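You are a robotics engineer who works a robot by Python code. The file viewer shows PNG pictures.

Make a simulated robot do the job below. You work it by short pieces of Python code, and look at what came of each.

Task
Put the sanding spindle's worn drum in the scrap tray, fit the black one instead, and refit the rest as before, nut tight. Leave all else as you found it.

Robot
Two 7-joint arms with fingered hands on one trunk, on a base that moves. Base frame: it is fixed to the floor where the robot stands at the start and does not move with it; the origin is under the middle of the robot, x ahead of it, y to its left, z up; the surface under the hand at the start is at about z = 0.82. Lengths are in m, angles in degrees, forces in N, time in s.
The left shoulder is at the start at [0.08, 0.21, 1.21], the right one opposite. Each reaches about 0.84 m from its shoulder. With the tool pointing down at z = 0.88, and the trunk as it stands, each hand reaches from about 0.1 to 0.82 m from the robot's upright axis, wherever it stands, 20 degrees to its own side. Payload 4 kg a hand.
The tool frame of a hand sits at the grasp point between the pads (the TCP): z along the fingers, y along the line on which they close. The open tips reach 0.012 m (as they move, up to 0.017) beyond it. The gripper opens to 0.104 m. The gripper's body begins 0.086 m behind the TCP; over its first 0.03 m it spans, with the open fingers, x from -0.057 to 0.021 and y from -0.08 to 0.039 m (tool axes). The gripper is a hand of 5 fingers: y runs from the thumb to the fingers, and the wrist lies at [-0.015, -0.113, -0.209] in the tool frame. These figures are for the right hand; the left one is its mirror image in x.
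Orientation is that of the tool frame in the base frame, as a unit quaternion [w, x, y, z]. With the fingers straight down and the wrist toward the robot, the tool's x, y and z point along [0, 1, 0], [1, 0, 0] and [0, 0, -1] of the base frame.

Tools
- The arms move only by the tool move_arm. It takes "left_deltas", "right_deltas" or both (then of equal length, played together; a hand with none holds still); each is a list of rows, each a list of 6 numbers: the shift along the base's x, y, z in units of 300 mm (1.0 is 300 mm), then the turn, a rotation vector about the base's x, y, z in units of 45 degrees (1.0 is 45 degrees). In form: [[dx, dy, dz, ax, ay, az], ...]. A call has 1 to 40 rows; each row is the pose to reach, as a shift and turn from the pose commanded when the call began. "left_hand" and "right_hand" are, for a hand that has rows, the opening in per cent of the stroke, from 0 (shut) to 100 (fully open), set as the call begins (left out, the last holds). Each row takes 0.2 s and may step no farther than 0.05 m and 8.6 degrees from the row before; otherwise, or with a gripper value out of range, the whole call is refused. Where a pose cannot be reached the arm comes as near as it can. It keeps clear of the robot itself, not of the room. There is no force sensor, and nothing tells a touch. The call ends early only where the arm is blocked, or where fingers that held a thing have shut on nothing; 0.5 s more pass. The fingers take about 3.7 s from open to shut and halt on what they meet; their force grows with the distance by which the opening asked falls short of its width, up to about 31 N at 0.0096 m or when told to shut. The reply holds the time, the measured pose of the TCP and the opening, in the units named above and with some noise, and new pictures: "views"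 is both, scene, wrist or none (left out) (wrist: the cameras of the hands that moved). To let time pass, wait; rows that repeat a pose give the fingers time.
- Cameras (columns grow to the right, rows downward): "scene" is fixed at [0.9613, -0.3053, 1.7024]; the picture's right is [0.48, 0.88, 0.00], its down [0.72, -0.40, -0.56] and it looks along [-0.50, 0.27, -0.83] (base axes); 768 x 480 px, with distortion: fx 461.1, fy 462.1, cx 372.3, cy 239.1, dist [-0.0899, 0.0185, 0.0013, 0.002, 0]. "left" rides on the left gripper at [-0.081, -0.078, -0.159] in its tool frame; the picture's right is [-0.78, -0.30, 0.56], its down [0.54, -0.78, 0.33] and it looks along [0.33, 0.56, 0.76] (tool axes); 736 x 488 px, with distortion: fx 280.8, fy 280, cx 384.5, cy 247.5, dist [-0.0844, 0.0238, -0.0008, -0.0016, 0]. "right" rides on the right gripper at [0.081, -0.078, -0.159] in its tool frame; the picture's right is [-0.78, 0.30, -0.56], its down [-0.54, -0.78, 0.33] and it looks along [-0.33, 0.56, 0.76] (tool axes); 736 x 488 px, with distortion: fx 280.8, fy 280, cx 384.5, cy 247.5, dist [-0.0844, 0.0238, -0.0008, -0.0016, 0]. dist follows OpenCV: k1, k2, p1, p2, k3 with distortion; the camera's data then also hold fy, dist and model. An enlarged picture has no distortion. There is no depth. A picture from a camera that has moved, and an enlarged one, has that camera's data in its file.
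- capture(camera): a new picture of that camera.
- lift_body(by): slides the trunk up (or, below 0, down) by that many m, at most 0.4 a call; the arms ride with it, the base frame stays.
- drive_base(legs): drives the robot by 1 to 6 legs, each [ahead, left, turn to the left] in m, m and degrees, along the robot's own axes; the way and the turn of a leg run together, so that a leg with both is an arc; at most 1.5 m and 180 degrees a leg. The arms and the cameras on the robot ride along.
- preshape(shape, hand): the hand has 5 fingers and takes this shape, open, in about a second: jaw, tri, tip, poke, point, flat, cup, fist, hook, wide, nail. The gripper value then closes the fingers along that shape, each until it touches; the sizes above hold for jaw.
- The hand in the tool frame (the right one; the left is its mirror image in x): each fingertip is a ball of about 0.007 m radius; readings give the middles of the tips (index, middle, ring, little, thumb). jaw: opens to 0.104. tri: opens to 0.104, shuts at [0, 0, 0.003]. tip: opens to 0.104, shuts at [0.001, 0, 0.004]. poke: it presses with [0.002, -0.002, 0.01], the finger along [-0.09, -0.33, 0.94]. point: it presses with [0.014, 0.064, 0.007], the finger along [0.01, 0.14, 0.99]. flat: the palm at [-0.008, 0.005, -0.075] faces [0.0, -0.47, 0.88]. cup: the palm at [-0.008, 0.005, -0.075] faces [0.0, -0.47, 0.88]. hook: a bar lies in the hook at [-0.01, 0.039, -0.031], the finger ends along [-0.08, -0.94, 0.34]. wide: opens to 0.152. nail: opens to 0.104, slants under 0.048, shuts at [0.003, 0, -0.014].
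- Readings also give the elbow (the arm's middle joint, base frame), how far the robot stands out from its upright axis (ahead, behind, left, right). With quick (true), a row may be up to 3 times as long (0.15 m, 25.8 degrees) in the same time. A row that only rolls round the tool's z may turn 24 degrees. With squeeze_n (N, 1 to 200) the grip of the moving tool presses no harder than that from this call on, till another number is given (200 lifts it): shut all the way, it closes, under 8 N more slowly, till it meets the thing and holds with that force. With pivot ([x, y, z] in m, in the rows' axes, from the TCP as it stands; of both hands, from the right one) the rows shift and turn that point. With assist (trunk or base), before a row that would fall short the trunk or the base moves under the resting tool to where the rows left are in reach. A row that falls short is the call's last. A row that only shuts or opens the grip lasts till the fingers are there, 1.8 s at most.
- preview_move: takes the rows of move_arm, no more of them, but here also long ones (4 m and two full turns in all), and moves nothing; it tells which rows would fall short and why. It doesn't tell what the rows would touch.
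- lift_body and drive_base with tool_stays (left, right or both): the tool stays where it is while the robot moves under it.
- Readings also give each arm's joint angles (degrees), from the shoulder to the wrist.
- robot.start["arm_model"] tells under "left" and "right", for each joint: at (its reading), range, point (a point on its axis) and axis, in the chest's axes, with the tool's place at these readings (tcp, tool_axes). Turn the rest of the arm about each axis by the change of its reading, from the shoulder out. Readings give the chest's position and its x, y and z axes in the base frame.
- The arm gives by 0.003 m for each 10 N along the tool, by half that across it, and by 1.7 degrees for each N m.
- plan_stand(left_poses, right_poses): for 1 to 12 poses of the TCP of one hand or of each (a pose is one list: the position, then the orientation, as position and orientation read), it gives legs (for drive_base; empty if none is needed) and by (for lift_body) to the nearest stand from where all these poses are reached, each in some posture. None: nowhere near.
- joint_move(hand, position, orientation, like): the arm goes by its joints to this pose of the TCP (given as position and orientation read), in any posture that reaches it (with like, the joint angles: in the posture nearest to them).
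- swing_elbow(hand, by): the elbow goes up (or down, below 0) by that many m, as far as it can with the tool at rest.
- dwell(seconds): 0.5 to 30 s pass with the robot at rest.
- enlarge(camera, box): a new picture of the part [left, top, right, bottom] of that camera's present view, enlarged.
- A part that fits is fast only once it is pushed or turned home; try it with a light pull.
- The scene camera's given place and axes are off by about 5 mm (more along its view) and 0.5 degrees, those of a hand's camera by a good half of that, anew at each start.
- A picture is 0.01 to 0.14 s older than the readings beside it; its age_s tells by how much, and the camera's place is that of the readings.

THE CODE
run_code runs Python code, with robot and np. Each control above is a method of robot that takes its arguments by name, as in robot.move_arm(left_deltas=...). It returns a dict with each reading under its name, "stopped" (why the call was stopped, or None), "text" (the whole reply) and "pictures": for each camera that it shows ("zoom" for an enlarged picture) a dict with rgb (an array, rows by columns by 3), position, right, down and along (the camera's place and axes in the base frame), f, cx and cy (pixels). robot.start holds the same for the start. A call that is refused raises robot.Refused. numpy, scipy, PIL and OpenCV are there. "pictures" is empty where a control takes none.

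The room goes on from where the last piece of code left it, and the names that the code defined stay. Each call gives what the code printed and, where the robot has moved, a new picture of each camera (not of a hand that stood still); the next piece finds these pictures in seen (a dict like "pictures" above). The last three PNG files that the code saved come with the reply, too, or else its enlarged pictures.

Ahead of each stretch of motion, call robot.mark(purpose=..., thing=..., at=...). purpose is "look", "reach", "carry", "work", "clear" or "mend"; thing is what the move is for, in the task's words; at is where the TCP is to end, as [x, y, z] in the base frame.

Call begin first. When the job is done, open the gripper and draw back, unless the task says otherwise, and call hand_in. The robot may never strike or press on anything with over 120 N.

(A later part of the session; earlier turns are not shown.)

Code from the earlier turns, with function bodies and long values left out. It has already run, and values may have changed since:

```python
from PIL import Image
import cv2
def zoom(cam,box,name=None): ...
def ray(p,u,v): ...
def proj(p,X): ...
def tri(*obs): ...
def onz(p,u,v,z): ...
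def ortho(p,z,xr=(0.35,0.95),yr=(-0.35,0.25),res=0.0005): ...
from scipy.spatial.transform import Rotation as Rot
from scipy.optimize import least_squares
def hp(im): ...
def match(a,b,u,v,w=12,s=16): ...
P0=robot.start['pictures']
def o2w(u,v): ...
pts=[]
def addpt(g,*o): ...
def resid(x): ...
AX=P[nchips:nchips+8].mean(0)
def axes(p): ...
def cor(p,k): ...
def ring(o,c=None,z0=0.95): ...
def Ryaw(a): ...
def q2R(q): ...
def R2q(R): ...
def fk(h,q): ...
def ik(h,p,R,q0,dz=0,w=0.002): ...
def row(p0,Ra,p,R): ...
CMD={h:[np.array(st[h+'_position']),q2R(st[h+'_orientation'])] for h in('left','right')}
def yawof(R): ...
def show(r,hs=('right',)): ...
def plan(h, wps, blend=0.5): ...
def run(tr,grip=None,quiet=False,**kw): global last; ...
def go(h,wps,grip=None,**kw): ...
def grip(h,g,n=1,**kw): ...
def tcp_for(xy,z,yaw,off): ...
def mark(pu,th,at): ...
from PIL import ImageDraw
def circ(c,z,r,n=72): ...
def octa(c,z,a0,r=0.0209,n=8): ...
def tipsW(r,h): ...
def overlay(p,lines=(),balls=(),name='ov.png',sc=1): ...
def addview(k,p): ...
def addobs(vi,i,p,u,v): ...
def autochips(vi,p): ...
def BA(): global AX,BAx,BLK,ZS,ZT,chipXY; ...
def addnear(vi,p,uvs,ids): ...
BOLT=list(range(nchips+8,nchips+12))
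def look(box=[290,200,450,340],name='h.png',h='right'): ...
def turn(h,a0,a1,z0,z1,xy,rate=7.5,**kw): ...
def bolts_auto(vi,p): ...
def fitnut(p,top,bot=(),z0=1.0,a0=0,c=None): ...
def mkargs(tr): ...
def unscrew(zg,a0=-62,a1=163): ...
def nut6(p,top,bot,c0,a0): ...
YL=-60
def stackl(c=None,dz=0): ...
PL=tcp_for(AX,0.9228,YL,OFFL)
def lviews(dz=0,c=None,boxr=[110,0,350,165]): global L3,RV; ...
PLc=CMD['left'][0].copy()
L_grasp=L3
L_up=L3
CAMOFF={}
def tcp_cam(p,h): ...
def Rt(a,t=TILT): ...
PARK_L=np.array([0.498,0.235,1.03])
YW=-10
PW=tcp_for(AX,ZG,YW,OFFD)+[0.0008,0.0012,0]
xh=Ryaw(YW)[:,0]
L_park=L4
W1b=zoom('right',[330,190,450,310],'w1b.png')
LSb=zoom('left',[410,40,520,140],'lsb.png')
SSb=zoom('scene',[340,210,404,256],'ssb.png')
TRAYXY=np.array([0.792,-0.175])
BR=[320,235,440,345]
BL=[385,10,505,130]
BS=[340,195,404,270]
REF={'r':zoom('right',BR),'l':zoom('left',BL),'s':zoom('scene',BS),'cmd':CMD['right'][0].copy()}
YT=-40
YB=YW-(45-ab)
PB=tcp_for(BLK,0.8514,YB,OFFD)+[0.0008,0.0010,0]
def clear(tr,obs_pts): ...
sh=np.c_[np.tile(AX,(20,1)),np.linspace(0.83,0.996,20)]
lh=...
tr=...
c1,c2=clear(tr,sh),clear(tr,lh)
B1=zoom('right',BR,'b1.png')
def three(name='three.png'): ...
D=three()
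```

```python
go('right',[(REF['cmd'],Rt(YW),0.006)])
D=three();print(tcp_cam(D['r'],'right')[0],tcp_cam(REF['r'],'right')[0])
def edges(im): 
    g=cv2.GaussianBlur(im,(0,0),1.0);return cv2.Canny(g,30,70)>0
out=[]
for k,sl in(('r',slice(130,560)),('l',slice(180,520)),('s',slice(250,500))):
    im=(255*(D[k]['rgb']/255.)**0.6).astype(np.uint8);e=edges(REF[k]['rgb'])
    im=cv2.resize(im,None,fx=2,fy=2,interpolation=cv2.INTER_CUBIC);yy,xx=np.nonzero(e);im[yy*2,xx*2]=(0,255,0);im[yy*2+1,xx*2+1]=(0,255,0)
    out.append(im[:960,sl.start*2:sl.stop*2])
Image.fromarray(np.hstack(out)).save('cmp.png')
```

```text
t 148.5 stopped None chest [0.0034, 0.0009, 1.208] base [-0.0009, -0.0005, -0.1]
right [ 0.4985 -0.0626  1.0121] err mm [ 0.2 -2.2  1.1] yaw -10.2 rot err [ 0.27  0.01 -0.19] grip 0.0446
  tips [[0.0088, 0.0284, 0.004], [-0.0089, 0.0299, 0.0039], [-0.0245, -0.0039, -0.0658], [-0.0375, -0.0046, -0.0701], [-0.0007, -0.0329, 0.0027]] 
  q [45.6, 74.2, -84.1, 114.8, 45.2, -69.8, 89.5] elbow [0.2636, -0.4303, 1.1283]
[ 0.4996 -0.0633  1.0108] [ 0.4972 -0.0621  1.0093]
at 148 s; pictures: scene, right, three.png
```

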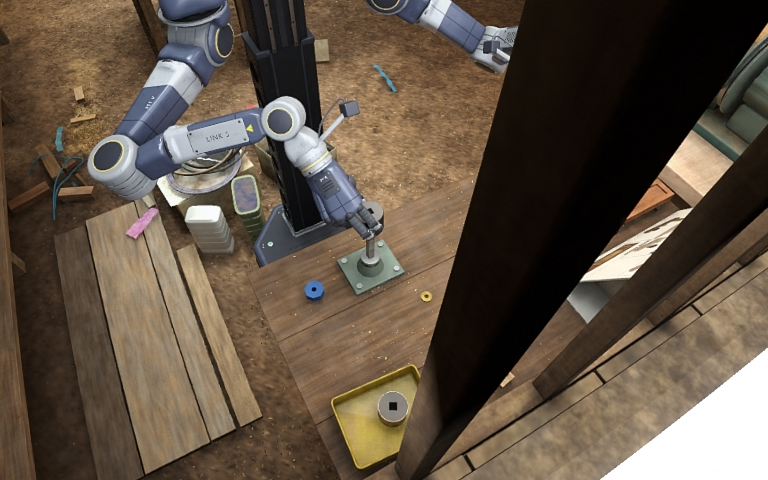

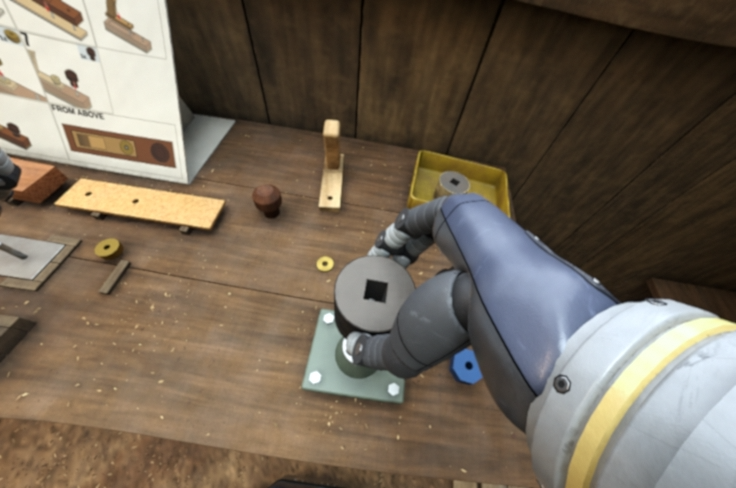

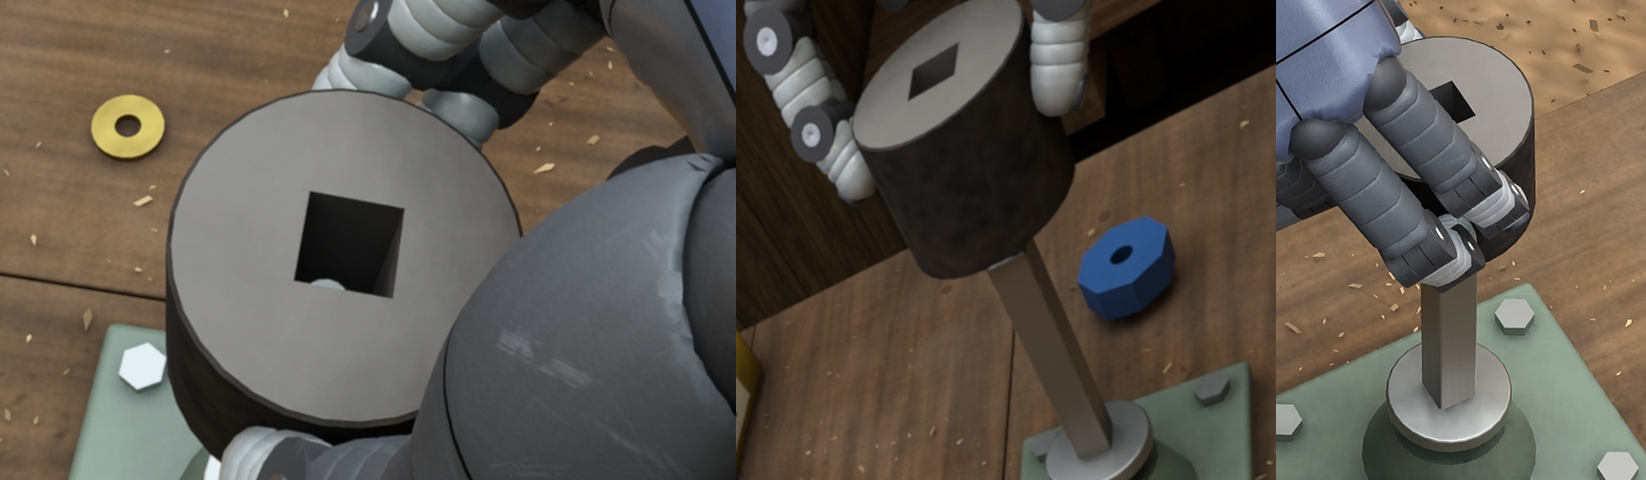

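View /workdir/runs/start0/cmp.png

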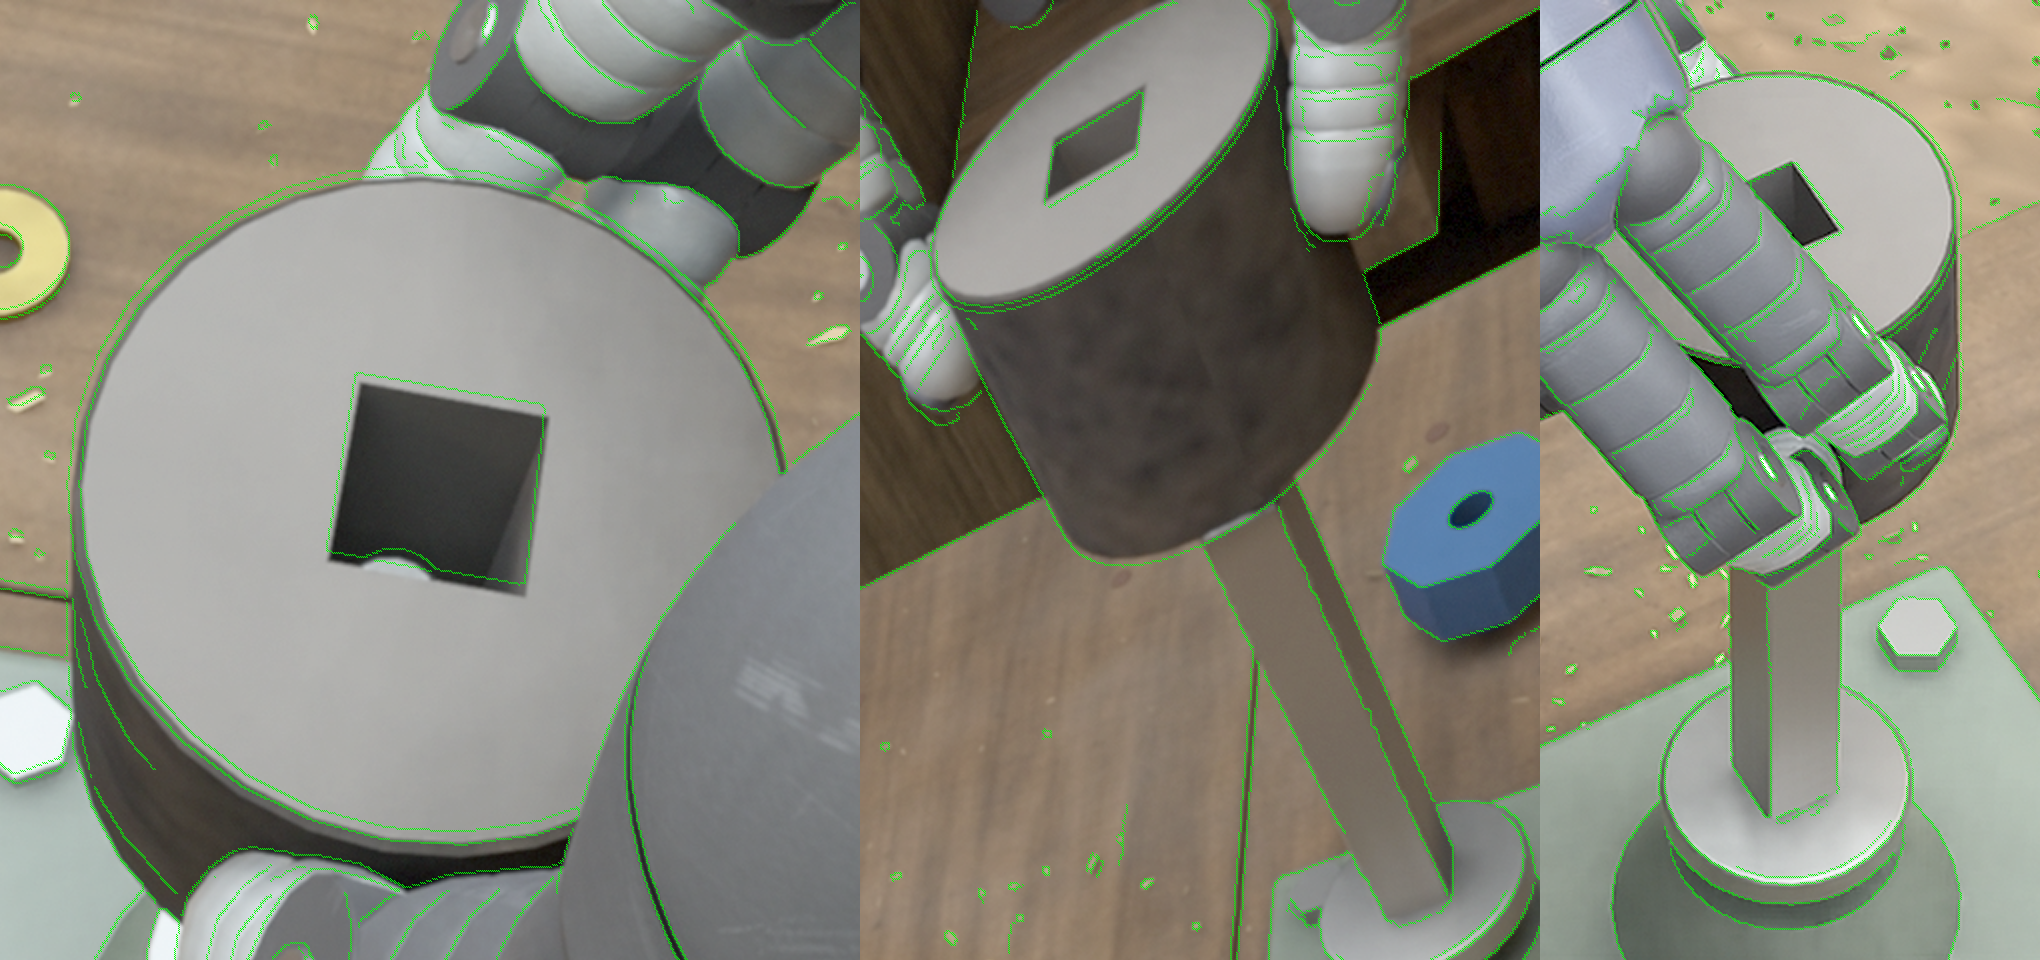

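```python
def lateral(p,uv,uv_hi,uv_lo):
    # signed distance (m) of a point's ray from the plane through the camera and the shaft axis, at the shaft's range
    o,d=ray(p,*uv);n=np.cross(ray(p,*uv_hi)[1],ray(p,*uv_lo)[1]);n/=np.linalg.norm(n)
    return n,(d@n)*np.linalg.norm(AX-o[:2])/np.linalg.norm(d[:2])
def tr_uv(pa,pb,u,v): return ((u-pa['cx'])/pa['f']*pb['f']+pb['cx'],(v-pa['cy'])/pa['f']*pb['f']+pb['cy'])
ds,dl,dr=cor(D['s'],'scene'),cor(D['l'],'left'),cor(D['r'],'right')
hs=tr_uv(SSb,ds,1101-736,108);print('scene stud',hs,proj(ds,np.r_[AX,0.996]),'collar',proj(ds,np.r_[AX,0.8702]),((1787-1540)/2+250,778/2))
hl=tr_uv(LSb,dl,235,52);print('left stud',hl,proj(dl,np.r_[AX,0.996]))
sq=np.array([[1,1],[-1,1],[-1,-1],[1,-1]])
print('left shaft base',proj(dl,np.c_[AX+sq*0.0068,[0.8702]*4]),[((u-860)/2+180,v/2) for u,v in[(1388,922),(1452,895)]])
print('left shaft top',proj(dl,np.c_[AX+sq*0.0068,[0.966]*4]),[((u-860)/2+180,v/2) for u,v in[(1201,543),(1277,503),(1296,481)]])
cs=np.array([(375.5,80.5),(399,115)]);cl=np.array([((u-860)/2+180,v/2) for u,v in[(1143,85),(1137,147),(1046,202),(1053,138)]]);cr=np.array([(u/2+130,v/2) for u,v in[(359,383),(548,417),(525,596),(328,560)]])
for z in(1.021,1.022,1.023):
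    a=np.array([onz(ds,*u,z)[:2] for u in cs]).mean(0)-[0,0.0073]-AX
    b=np.array([onz(dl,*(u-(np.array(hl)-proj(dl,np.r_[AX,0.996])[0])),z)[:2] for u in cl]).mean(0)-AX
    C=np.array([onz(dr,*u,z)[:2] for u in cr]);c=C.mean(0)
    studc=onz(dr,327,279,0.996)[:2]-0.004*np.array([0.985,-0.17])
    print(z,a*1000,b*1000,(c-studc)*1000,(np.degrees(np.arctan2(*(C-c).T[::-1]))%90-45).round(1),np.linalg.norm(C-c,axis=1).mean()*2**.5)
w=cor(W1b,'right');E=np.array([onz(w,u/2,v/2,0.966)[:2] for u,v in[(582,520),(797,559),(815,392),(605,358)]]);print(E,(np.degrees(np.arctan2(*(E-E.mean(0)).T[::-1]))%90-45))
```

```text
scene stud (372.28327485622935, 162.44828409491979) [[372.4771 162.1548]] collar [[372.5133 388.132 ]] (373.5, 389.0)
left stud (330.9357927275686, 163.7324412267143) [[323.997  162.7324]]
left shaft base [[436.0214 462.4262]
 [469.9594 451.0637]
 [470.7888 424.0581]
 [437.185  435.8035]] [(444.0, 461.0), (476.0, 447.5)]
left shaft top [[340.9435 268.3757]
 [380.1578 249.991 ]
 [382.3157 219.6728]
 [343.5429 238.5085]] [(350.5, 271.5), (388.5, 251.5), (398.0, 240.5)]
1.021 [-2.1855 -1.2341] [-0.0551 -6.2052] [-0.356  -2.7245] [-0.5 -0.7 -0.7 -0.8] 0.01468807962370463
1.022 [-1.5047 -1.612 ] [-0.7107 -4.2491] [-0.8121 -2.686 ] [-0.5 -0.7 -0.7 -0.8] 0.014601025749233604
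1.023 [-0.824  -1.9898] [-1.3663 -2.2929] [-1.2683 -2.6474] [-0.5 -0.7 -0.7 -0.8] 0.014513971874762575
[[ 0.4914 -0.0531]
 [ 0.4912 -0.0663]
 [ 0.5037 -0.0662]
 [ 0.5035 -0.0528]] [-1.856   2.0177 -1.6932  3.4747]
at 148 s; pictures: none, as the robot has not moved
```

```python
from scipy.ndimage import map_coordinates
def shifted(p,du): q=dict(p);q['cx']=p['cx']+du[0];q['cy']=p['cy']+du[1];return q
def cyl_pts(x,p,parts):
    # parts: (radius, ztop, zbot, use_top_back); returns local points and tangents
    R=Rot.from_rotvec(np.radians([x[3],x[4],0])).as_matrix();c=R.T@(p['position']-x[:3]);az=np.arctan2(c[1],c[0]);P=[];T=[]
    for r,zt,zb,back in parts:
        h=np.arccos(min(1,r/np.hypot(c[0],c[1])))
        for z,a in((zt,np.linspace(0,2*np.pi,90) if back else az+np.linspace(-h,h,45)),(zb,az+np.linspace(-h,h,45))):
            P.append(np.c_[r*np.cos(a),r*np.sin(a),np.full(len(a),z)]);T.append(np.c_[-np.sin(a),np.cos(a),0*a])
        n=max(3,int((zt-zb)/0.002))
        for a in(az-h,az+h):
            P.append(np.c_[np.tile([r*np.cos(a),r*np.sin(a)],(n,1)),np.linspace(zb,zt,n)]);T.append(np.tile([0,0,1.],(n,1)))
    return np.vstack(P),np.vstack(T)
def W(x,P): return P@Rot.from_rotvec(np.radians([x[3],x[4],0])).as_matrix().T+x[:3]
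def fitcyl(x,pics,parts,name='fit.png',masks=None,ws=(8,5,3,3),prior=None):
    x=np.array(x,float);x0=x.copy();ims=[cv2.GaussianBlur((255*(p['rgb']/255.)**0.6).astype(np.float32),(0,0),0.8) for p in pics]
    for w in ws:
        M=[]
        for j,(p,im) in enumerate(zip(pics,ims)):
            P,T=cyl_pts(x,p,parts);u=proj(p,W(x,P));t=proj(p,W(x,P+T*1e-4))-u;t/=np.linalg.norm(t,axis=1)[:,None];n=np.c_[-t[:,1],t[:,0]]
            s=np.arange(-w,w+.01,0.25);Q=u[:,None]+n[:,None]*s[None,:,None]
            v=np.stack([map_coordinates(im[...,c],[Q[...,1]-0.5,Q[...,0]-0.5],order=1,mode='nearest') for c in range(3)],-1)
            g=np.linalg.norm(v[:,4:]-v[:,:-4],axis=2);k=g.argmax(1);ok=(g.max(1)>7)&(k>0)&(k<g.shape[1]-1)&(u>3).all(1)&(u<np.array(im.shape[1::-1])-3).all(1)
            if masks and masks[j] is not None: ok&=masks[j](u)
            M.append((p,P[ok],(u+n*s[k+2][:,None])[ok],n[ok]))
        f=lambda y:np.concatenate([((proj(p,W(y,P))-q)*n).sum(1) for p,P,q,n in M]+([(y-x0)/prior] if prior is not None else []))
        s=least_squares(f,x,x_scale=[.001]*3+[1,1],loss='cauchy',f_scale=0.8);x=s.x
    out=[]
    for p,P,q,n in M:
        im=Image.fromarray((255*(p['rgb']/255.)**0.6).astype(np.uint8));d=ImageDraw.Draw(im);U=proj(p,W(x,cyl_pts(x,p,parts)[0]))
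        for a in U: d.point(tuple(a),fill=(0,255,0))
        for a in q: d.point(tuple(a),fill=(255,0,255))
        b=[max(0,U[:,0].min()-20),max(0,U[:,1].min()-20),min(im.width,U[:,0].max()+20),min(im.height,U[:,1].max()+20)];c=im.crop([int(v) for v in b]);out.append(np.array(c.resize((int(c.width*600/c.height),600),Image.BICUBIC)))
    Image.fromarray(np.hstack(out)).save(name)
    print('fit',x,'n',[len(m[1]) for m in M],'med',np.median(abs(s.fun)).round(2));return x
dl2=shifted(dl,[7,0.5]);dr2=shifted(dr,np.array([327,279])-proj(dr,np.r_[AX+0.004*np.array([0.985,-0.17]),0.996])[0]);print(dr2['cx']-dr['cx'],dr2['cy']-dr['cy'],proj(dr2,np.r_[BAx[22:22+2*len(pts)].reshape(-1,2)[BOLT[0]],ZS[2]]))
DRUM=[(0.0268,0,-0.044,True)]
for pics in([ds,dl2],[ds,dl2,dr2]):
    x=fitcyl([AX[0]-0.001,AX[1]-0.002,1.023,0,0],pics,DRUM)
    print('top',(x[:2]-AX)*1000,'bottom',(W(x,np.array([[0,0,-0.044]]))[0,:2]-AX)*1000)
x=fitcyl([AX[0]-0.001,AX[1]-0.0015,1.023,0,0],[dict(ds,rgb=REF['s']['rgb']),dict(dl2,rgb=REF['l']['rgb'])],DRUM,'fit2.png')
print('ref top',(x[:2]-AX)*1000,'bottom',(W(x,np.array([[0,0,-0.044]]))[0,:2]-AX)*1000)
```

```text
-2.380415758765139 -12.08633419254221 [[137.1254 359.8193]]
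fit [ 0.497  -0.0625  1.0225  2.4831 -1.1237] n [111, 133] med 0.69
top [-0.8249 -2.5684] bottom [ 0.0377 -0.6623]
fit [ 0.4969 -0.0625  1.0224  1.8463 -0.7419] n [103, 135, 111] med 0.83
top [-0.917  -2.6107] bottom [-0.3473 -1.1931]
fit [ 0.4969 -0.0609  1.0221  1.146  -1.0788] n [107, 129] med 0.48
ref top [-0.9107 -0.9946] bottom [-0.0823 -0.1146]
at 148 s; pictures: fit.png, fit2.png
```

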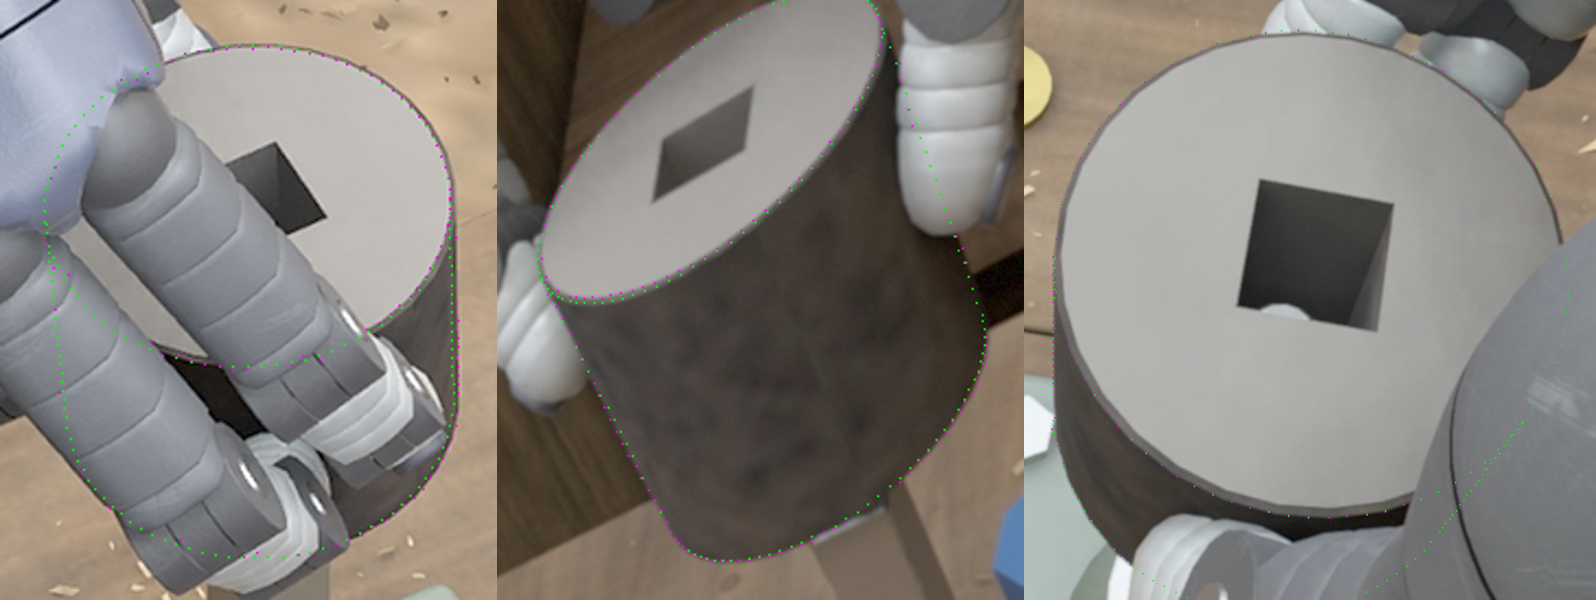

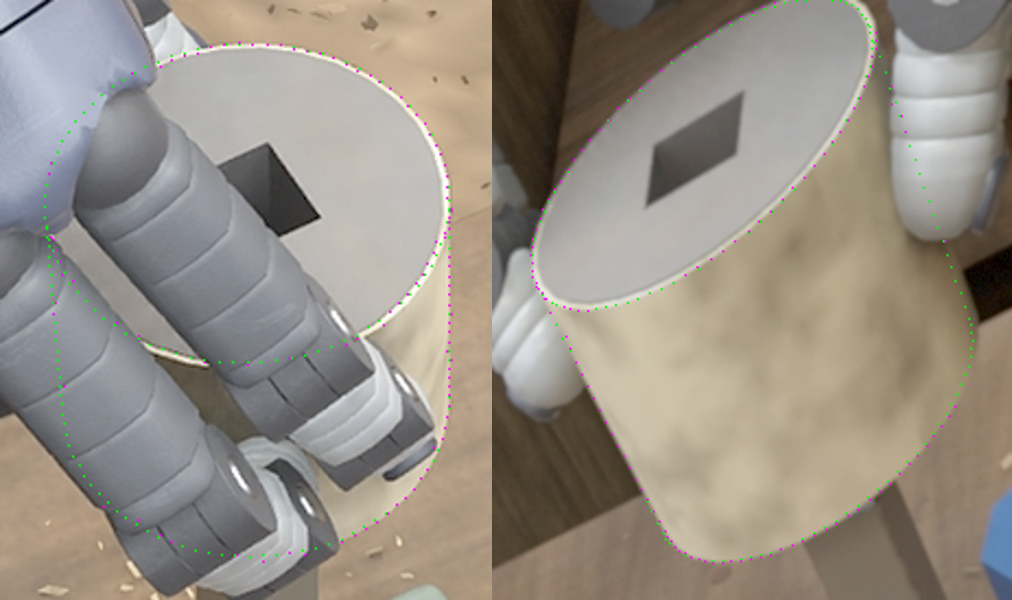

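```python
dR=Rot.from_rotvec(np.radians([-1.9,0.9,0.6])).as_matrix();piv=np.r_[AX,0.9785]
pB=piv+dR@(CMD['right'][0]-piv)+[0.00015,0.0008,0];RB=dR@CMD['right'][1];print(pB)
go('right',[(pB+[0,0,-0.007],RB,0.004),(pB+[0,0,-0.018],RB,0.003)])
D=three()
def drumfit(D,z):
    x=fitcyl([AX[0],AX[1],z,0,0],[cor(D['s'],'scene'),dict(dl2,rgb=D['l']['rgb'])],DRUM)
    print('top',(x[:2]-AX)*1000,'bottom',(W(x,np.array([[0,0,-0.044]]))[0]-np.r_[AX,0])*1000);return x
x=drumfit(D,1.0045)
```

```text
[ 0.4989 -0.0585  1.011 ]
t 150.5 stopped None chest [0.0037, 0.0009, 1.2079] base [-0.0009, -0.0005, -0.1]
right [ 0.498  -0.0606  0.9935] err mm [-0.9 -2.1  0.5] yaw -9.3 rot err [-0.11 -0.08  0.11] grip 0.0448
  tips [[0.0079, 0.0297, 0.0037], [-0.0089, 0.0299, 0.0039], [-0.0245, -0.0039, -0.0658], [-0.0375, -0.0046, -0.0701], [0.0, -0.0328, 0.0034]] 
  q [44.6, 73.2, -86.2, 113.5, 43.6, -69.6, 88.4] elbow [0.2699, -0.4243, 1.1222]
fit [ 0.4977 -0.0608  1.0046  1.001   0.5502] n [91, 160] med 0.72
top [-0.123  -0.8721] bottom [ -0.5455  -0.1035 960.628 ]
at 150 s; pictures: scene, right, three.png, fit.png
```

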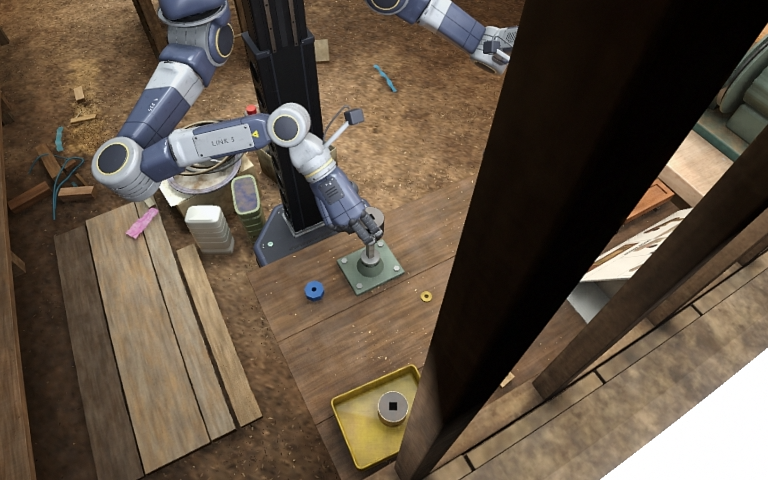

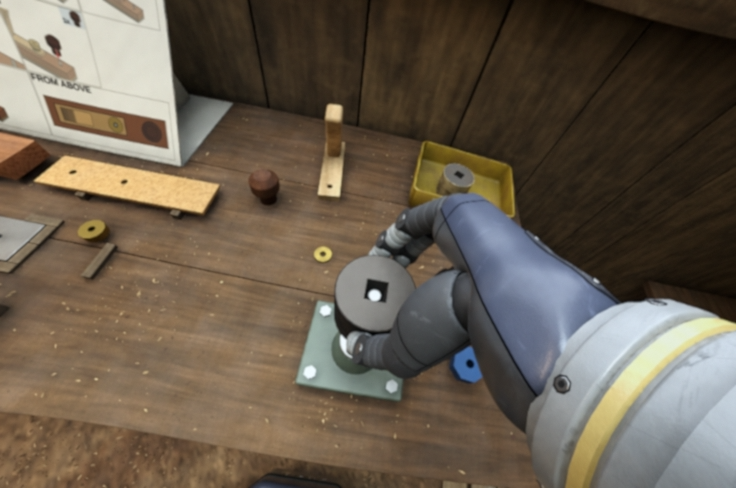

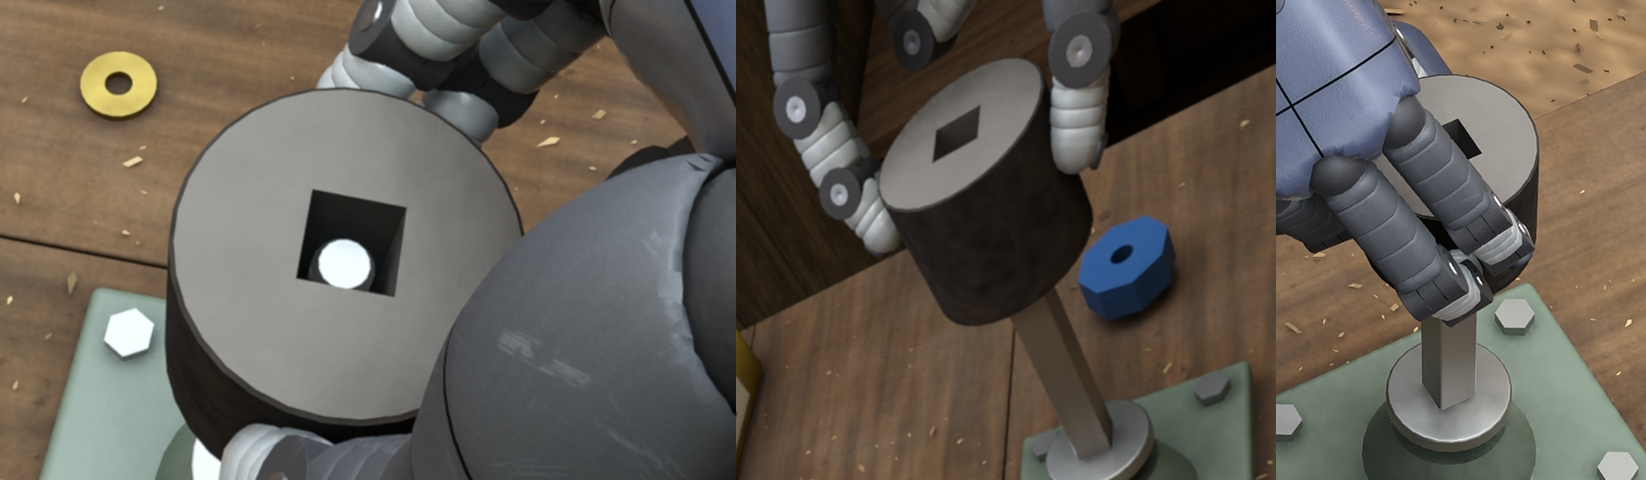

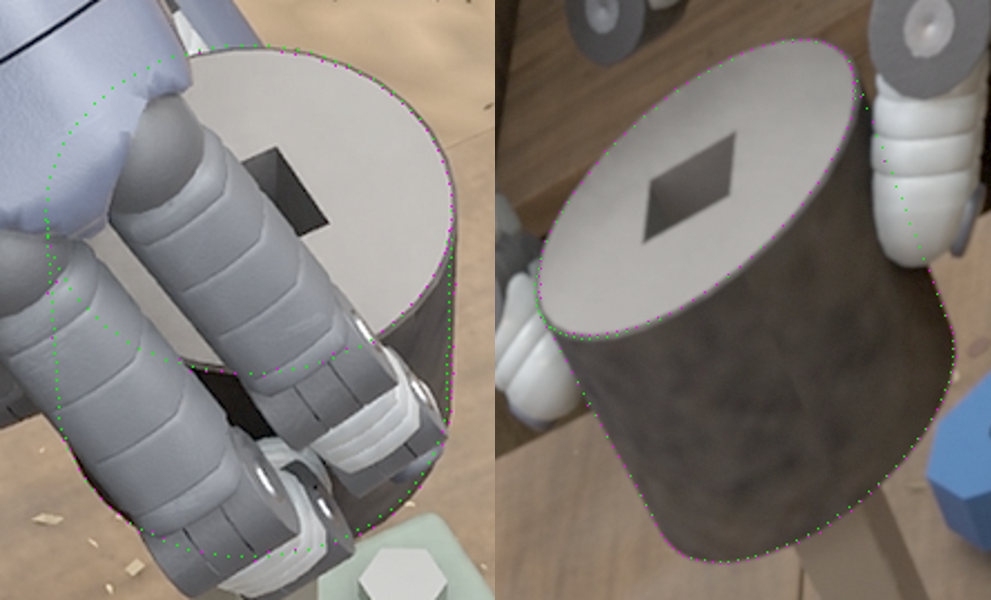

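```python
p=CMD['right'][0].copy()
go('right',[(p+[0,0.0002,-0.082],RB,0.008),(p+[0,0.0002,-0.0914],RB,0.003)])
D=three();x=drumfit(D,0.9143)
L4=zoom('left',[290,200,500,380],'l4.png')
```

```text
t 153.7 stopped None chest [0.0041, -0.0003, 1.2095] base [-0.0009, -0.0005, -0.1]
right [ 0.4979 -0.0607  0.9029] err mm [-1.  -2.4  1.3] yaw -9.4 rot err [-0.05 -0.32  0.06] grip 0.0448
  tips [[0.0079, 0.0297, 0.0037], [-0.0089, 0.0299, 0.0039], [-0.0245, -0.0039, -0.0658], [-0.0375, -0.0046, -0.0701], [0.0, -0.0328, 0.0034]] 
  q [47.7, 62.6, -99.4, 108.2, 28.5, -59.0, 90.1] elbow [0.2476, -0.4213, 1.0729]
fit [ 0.4978 -0.0602  0.9145  1.1764  0.0427] n [92, 129] med 0.68
top [ 0.0462 -0.2609] bottom [  0.0134   0.6424 870.5076]
at 154 s; pictures: scene, right, three.png, fit.png, l4.png
```

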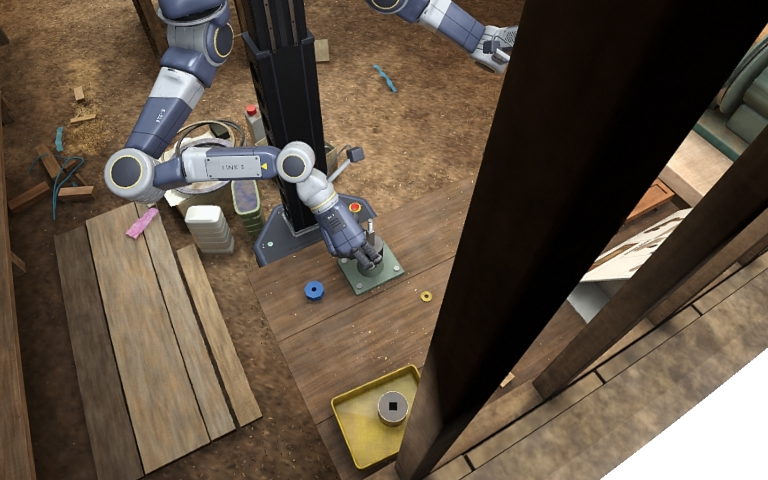

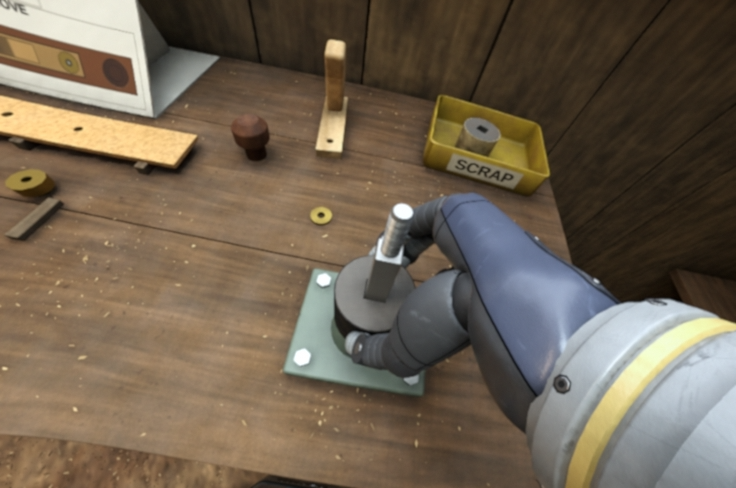

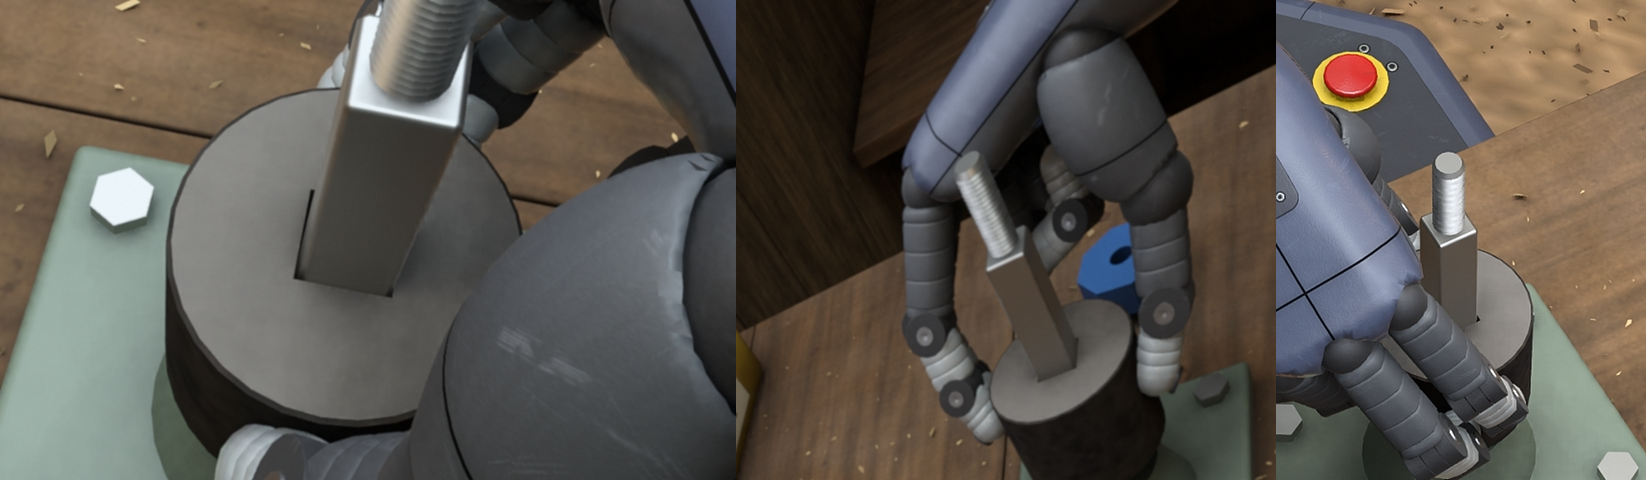

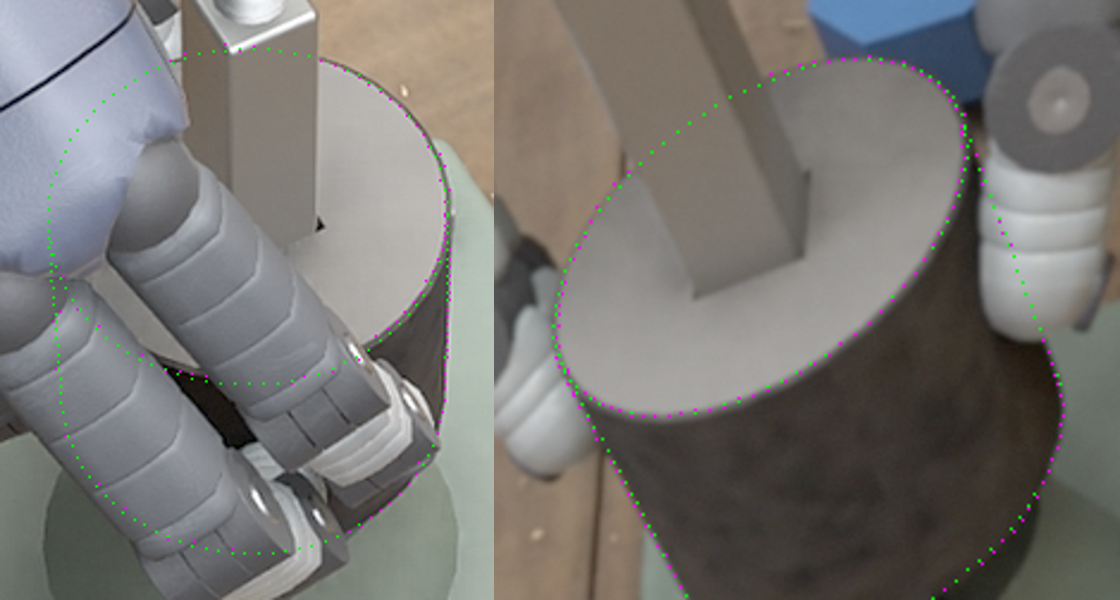

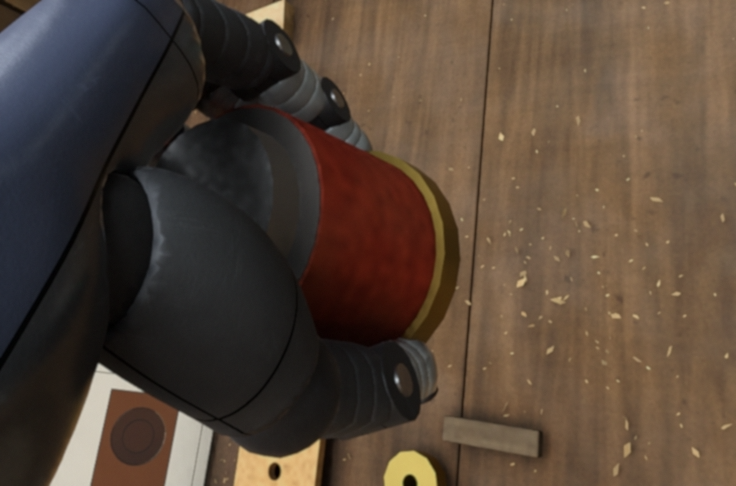

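```python
def campic(h,p,R):
    q=dict(P0[h]);q['position']=np.array(p)+R@CAMOFF[h][0];q['right'],q['down'],q['along']=(R@CAMOFF[h][1]).T;return q
for p,a in[([0.5,-0.25,1.03],30),([0.5,-0.26,1.05],30),([0.5,-0.26,1.02],75),([0.5,-0.27,1.0],75),([0.5,-0.27,1.0],120),([0.48,-0.27,1.03],75)]:
    c=campic('right',p,Ryaw(a));print(p,a,c['position'],proj(c,[np.r_[AX,z] for z in(0.83,0.92,1.0,1.06,1.085)]).round(0).tolist())
# in-hand pose of the stack, in a frame where the hand stands at its nominal pose
STK=[(0.0288,0.0,-0.0082,False),(0.0268,0.0443,0.0,False),(0.0209,0.0525,0.0443,False)]
def asnom(p,pos=None):
    c=campic('left',PL if pos is None else pos,Ryaw(YL));q=dict(p)
    for k in('position','right','down','along'): q[k]=c[k]
    return cor(q,'left')
mL=lambda u:(u[:,0]>225)&~((u[:,1]>215)&(u[:,0]<240+(u[:,1]-200)*0.65))&(u[:,1]<332)
for nm,p in(('grasp',L_grasp),('up',L_up),('park',L_park),('now',L4)):
    x=fitcyl([AX[0],AX[1],0.9232,0,0] if nm!='now' else x,[asnom(p)],STK,f'fit_{nm}.png',[mL],ws=(10,6,4,3,3));print(nm,(x[:2]-AX)*1000)
```

```text
[0.5, -0.25, 1.03] 30 [ 0.392  -0.2189  1.189 ] [[212.0, 200.0], [219.0, 159.0], [230.0, 100.0], [244.0, 30.0], [252.0, -11.0]]
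[0.5, -0.26, 1.05] 30 [ 0.392  -0.2289  1.209 ] [[207.0, 201.0], [212.0, 162.0], [221.0, 108.0], [232.0, 45.0], [238.0, 10.0]]
[0.5, -0.26, 1.02] 75 [ 0.4016 -0.3144  1.179 ] [[323.0, 195.0], [351.0, 162.0], [386.0, 121.0], [422.0, 78.0], [441.0, 56.0]]
[0.5, -0.27, 1.0] 75 [ 0.4016 -0.3244  1.159 ] [[330.0, 184.0], [359.0, 147.0], [397.0, 102.0], [437.0, 54.0], [458.0, 30.0]]
[0.5, -0.27, 1.0] 120 [ 0.4689 -0.378   1.159 ] [[407.0, 251.0], [447.0, 230.0], [495.0, 204.0], [543.0, 179.0], [567.0, 166.0]]
[0.48, -0.27, 1.03] 75 [ 0.3816 -0.3244  1.189 ] [[333.0, 198.0], [361.0, 167.0], [396.0, 130.0], [431.0, 91.0], [449.0, 72.0]]
fit [ 0.4976 -0.0603  0.9251 -0.1686 -0.517 ] n [150] med 0.37
grasp [-0.1586 -0.4346]
fit [ 0.4969 -0.0595  0.9245 -0.5268  1.8719] n [139] med 0.45
up [-0.8992  0.4297]
fit [ 0.4982 -0.0602  0.9209  0.3249  2.6633] n [149] med 0.53
park [ 0.3925 -0.3118]
fit [ 0.4967 -0.0593  0.9242 -1.3622  3.3188] n [149] med 0.46
now [-1.0335  0.6476]
at 154 s; pictures: fit_up.png, fit_park.png, fit_now.png
```

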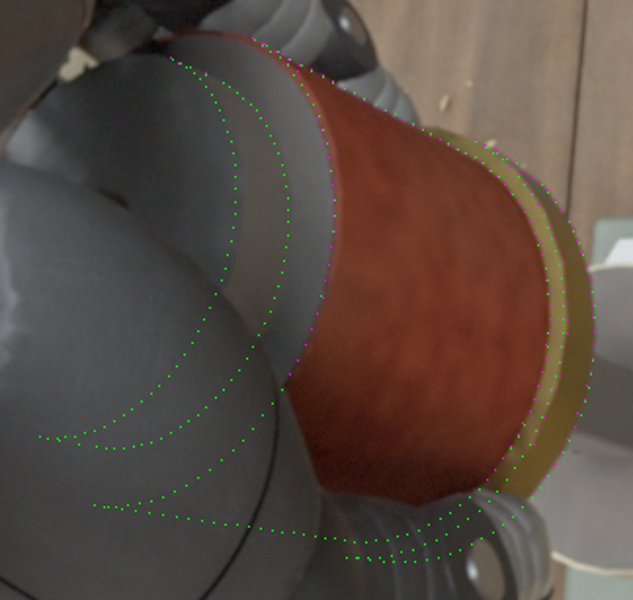

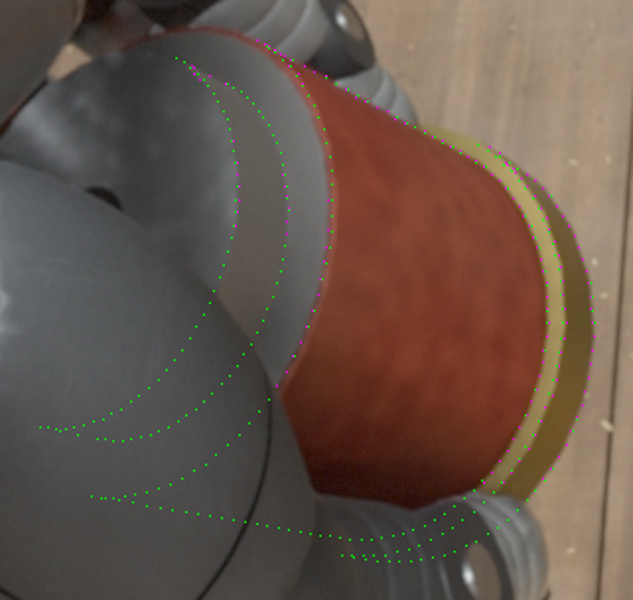

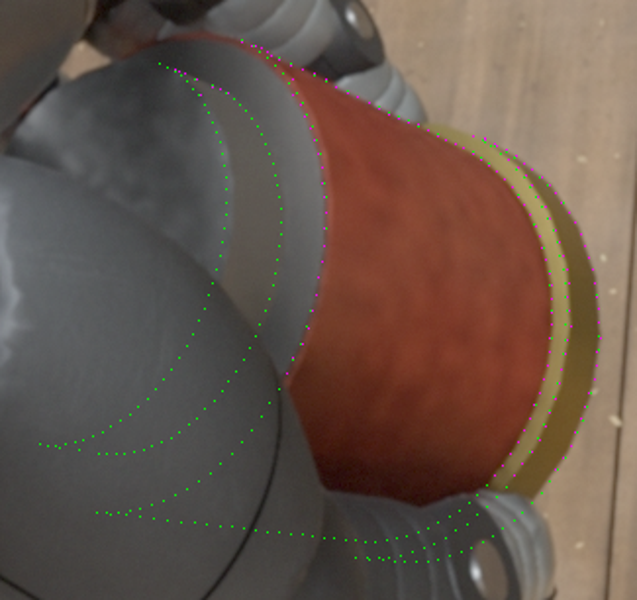

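```python
PARK_R=np.array([0.49,-0.265,1.01]);YP=65
mark('clear','black drum',PARK_R)
grip('right',0.068,quiet=True)
p=CMD['right'][0].copy()
trR=plan('right',[(p-0.02*xh,RB,0.012),(p-0.07*xh+[0,0,0.008],RB,0.025),(PARK_R,Ryaw(YP),0.03,7.5)])
dRL=Rot.from_rotvec(np.radians([1.2,-3.5,0])).as_matrix();RL=dRL@Ryaw(YL)
piv=np.r_[AX+[-0.0008,0.0006],0.9235];biasL=PLc-PL
def Lcmd(z): return np.r_[AX,z]+dRL@(PL-piv)+biasL
mark('carry','spacer with red drum and washer',Lcmd(0.9232))
trL=[tuple(CMD['left'])]*3+plan('left',[(PARK_L-[0,0.02,0],Ryaw(YL),0.012),(Lcmd(1.031)+[0,0.02,0],RL,0.028),(Lcmd(1.026),RL,0.012),(Lcmd(1.010),RL,0.007)],blend=0.7)
print(len(trR),len(trL))
run({'right':trR,'left':trL})
def sviews(z):
    c=cor(robot.capture(camera='right')['pictures']['right'],'right');U=proj(c,np.vstack([circ(AX,z+0.06,0.04),circ(AX,min(z-0.02,0.955),0.04)]))
    b=[int(max(0,U[:,0].min())),int(max(0,U[:,1].min())),int(U[:,0].max()),int(U[:,1].max())]
    return {'r':zoom('right',b,'r.png'),'l':zoom('left',[290,200,500,380],'l.png')}
E1=sviews(1.01)
```

```text
16 21
t 160.5 stopped None chest [0.0046, -0.0011, 1.2098] base [-0.0009, -0.0005, -0.1]
right [ 0.4893 -0.266   1.0104] err mm [-0.7 -1.   0.4] yaw 65.2 rot err [ 0.34 -0.07  0.18] grip 0.0688
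  tips [[0.0092, 0.0406, 0.0041], [-0.0097, 0.0407, 0.0043], [-0.0254, -0.0067, -0.0548], [-0.0377, -0.0077, -0.0618], [0.0005, -0.0421, 0.0028]] 
  q [67.5, 89.0, -86.6, 87.4, 116.6, -67.6, -50.2] elbow [0.1783, -0.4941, 1.202]
left [ 0.4979 -0.0609  1.0095] err mm [-0.8  0.6  1.3] yaw -60.2 rot err [-0.1  -0.12 -0.21] grip 0.0445
  tips [[-0.0055, 0.0291, 0.0033], [0.0112, 0.0304, 0.0039], [0.0265, 0.0223, 0.0], [0.0417, 0.0249, -0.012], [0.0, -0.0351, 0.0031]] 
  q [13.5, 66.4, -61.8, 90.3, 57.8, -78.1, 2.5] elbow [0.341, 0.2896, 1.0805]
at 160 s; pictures: scene, right, left, r.png, l.png
```

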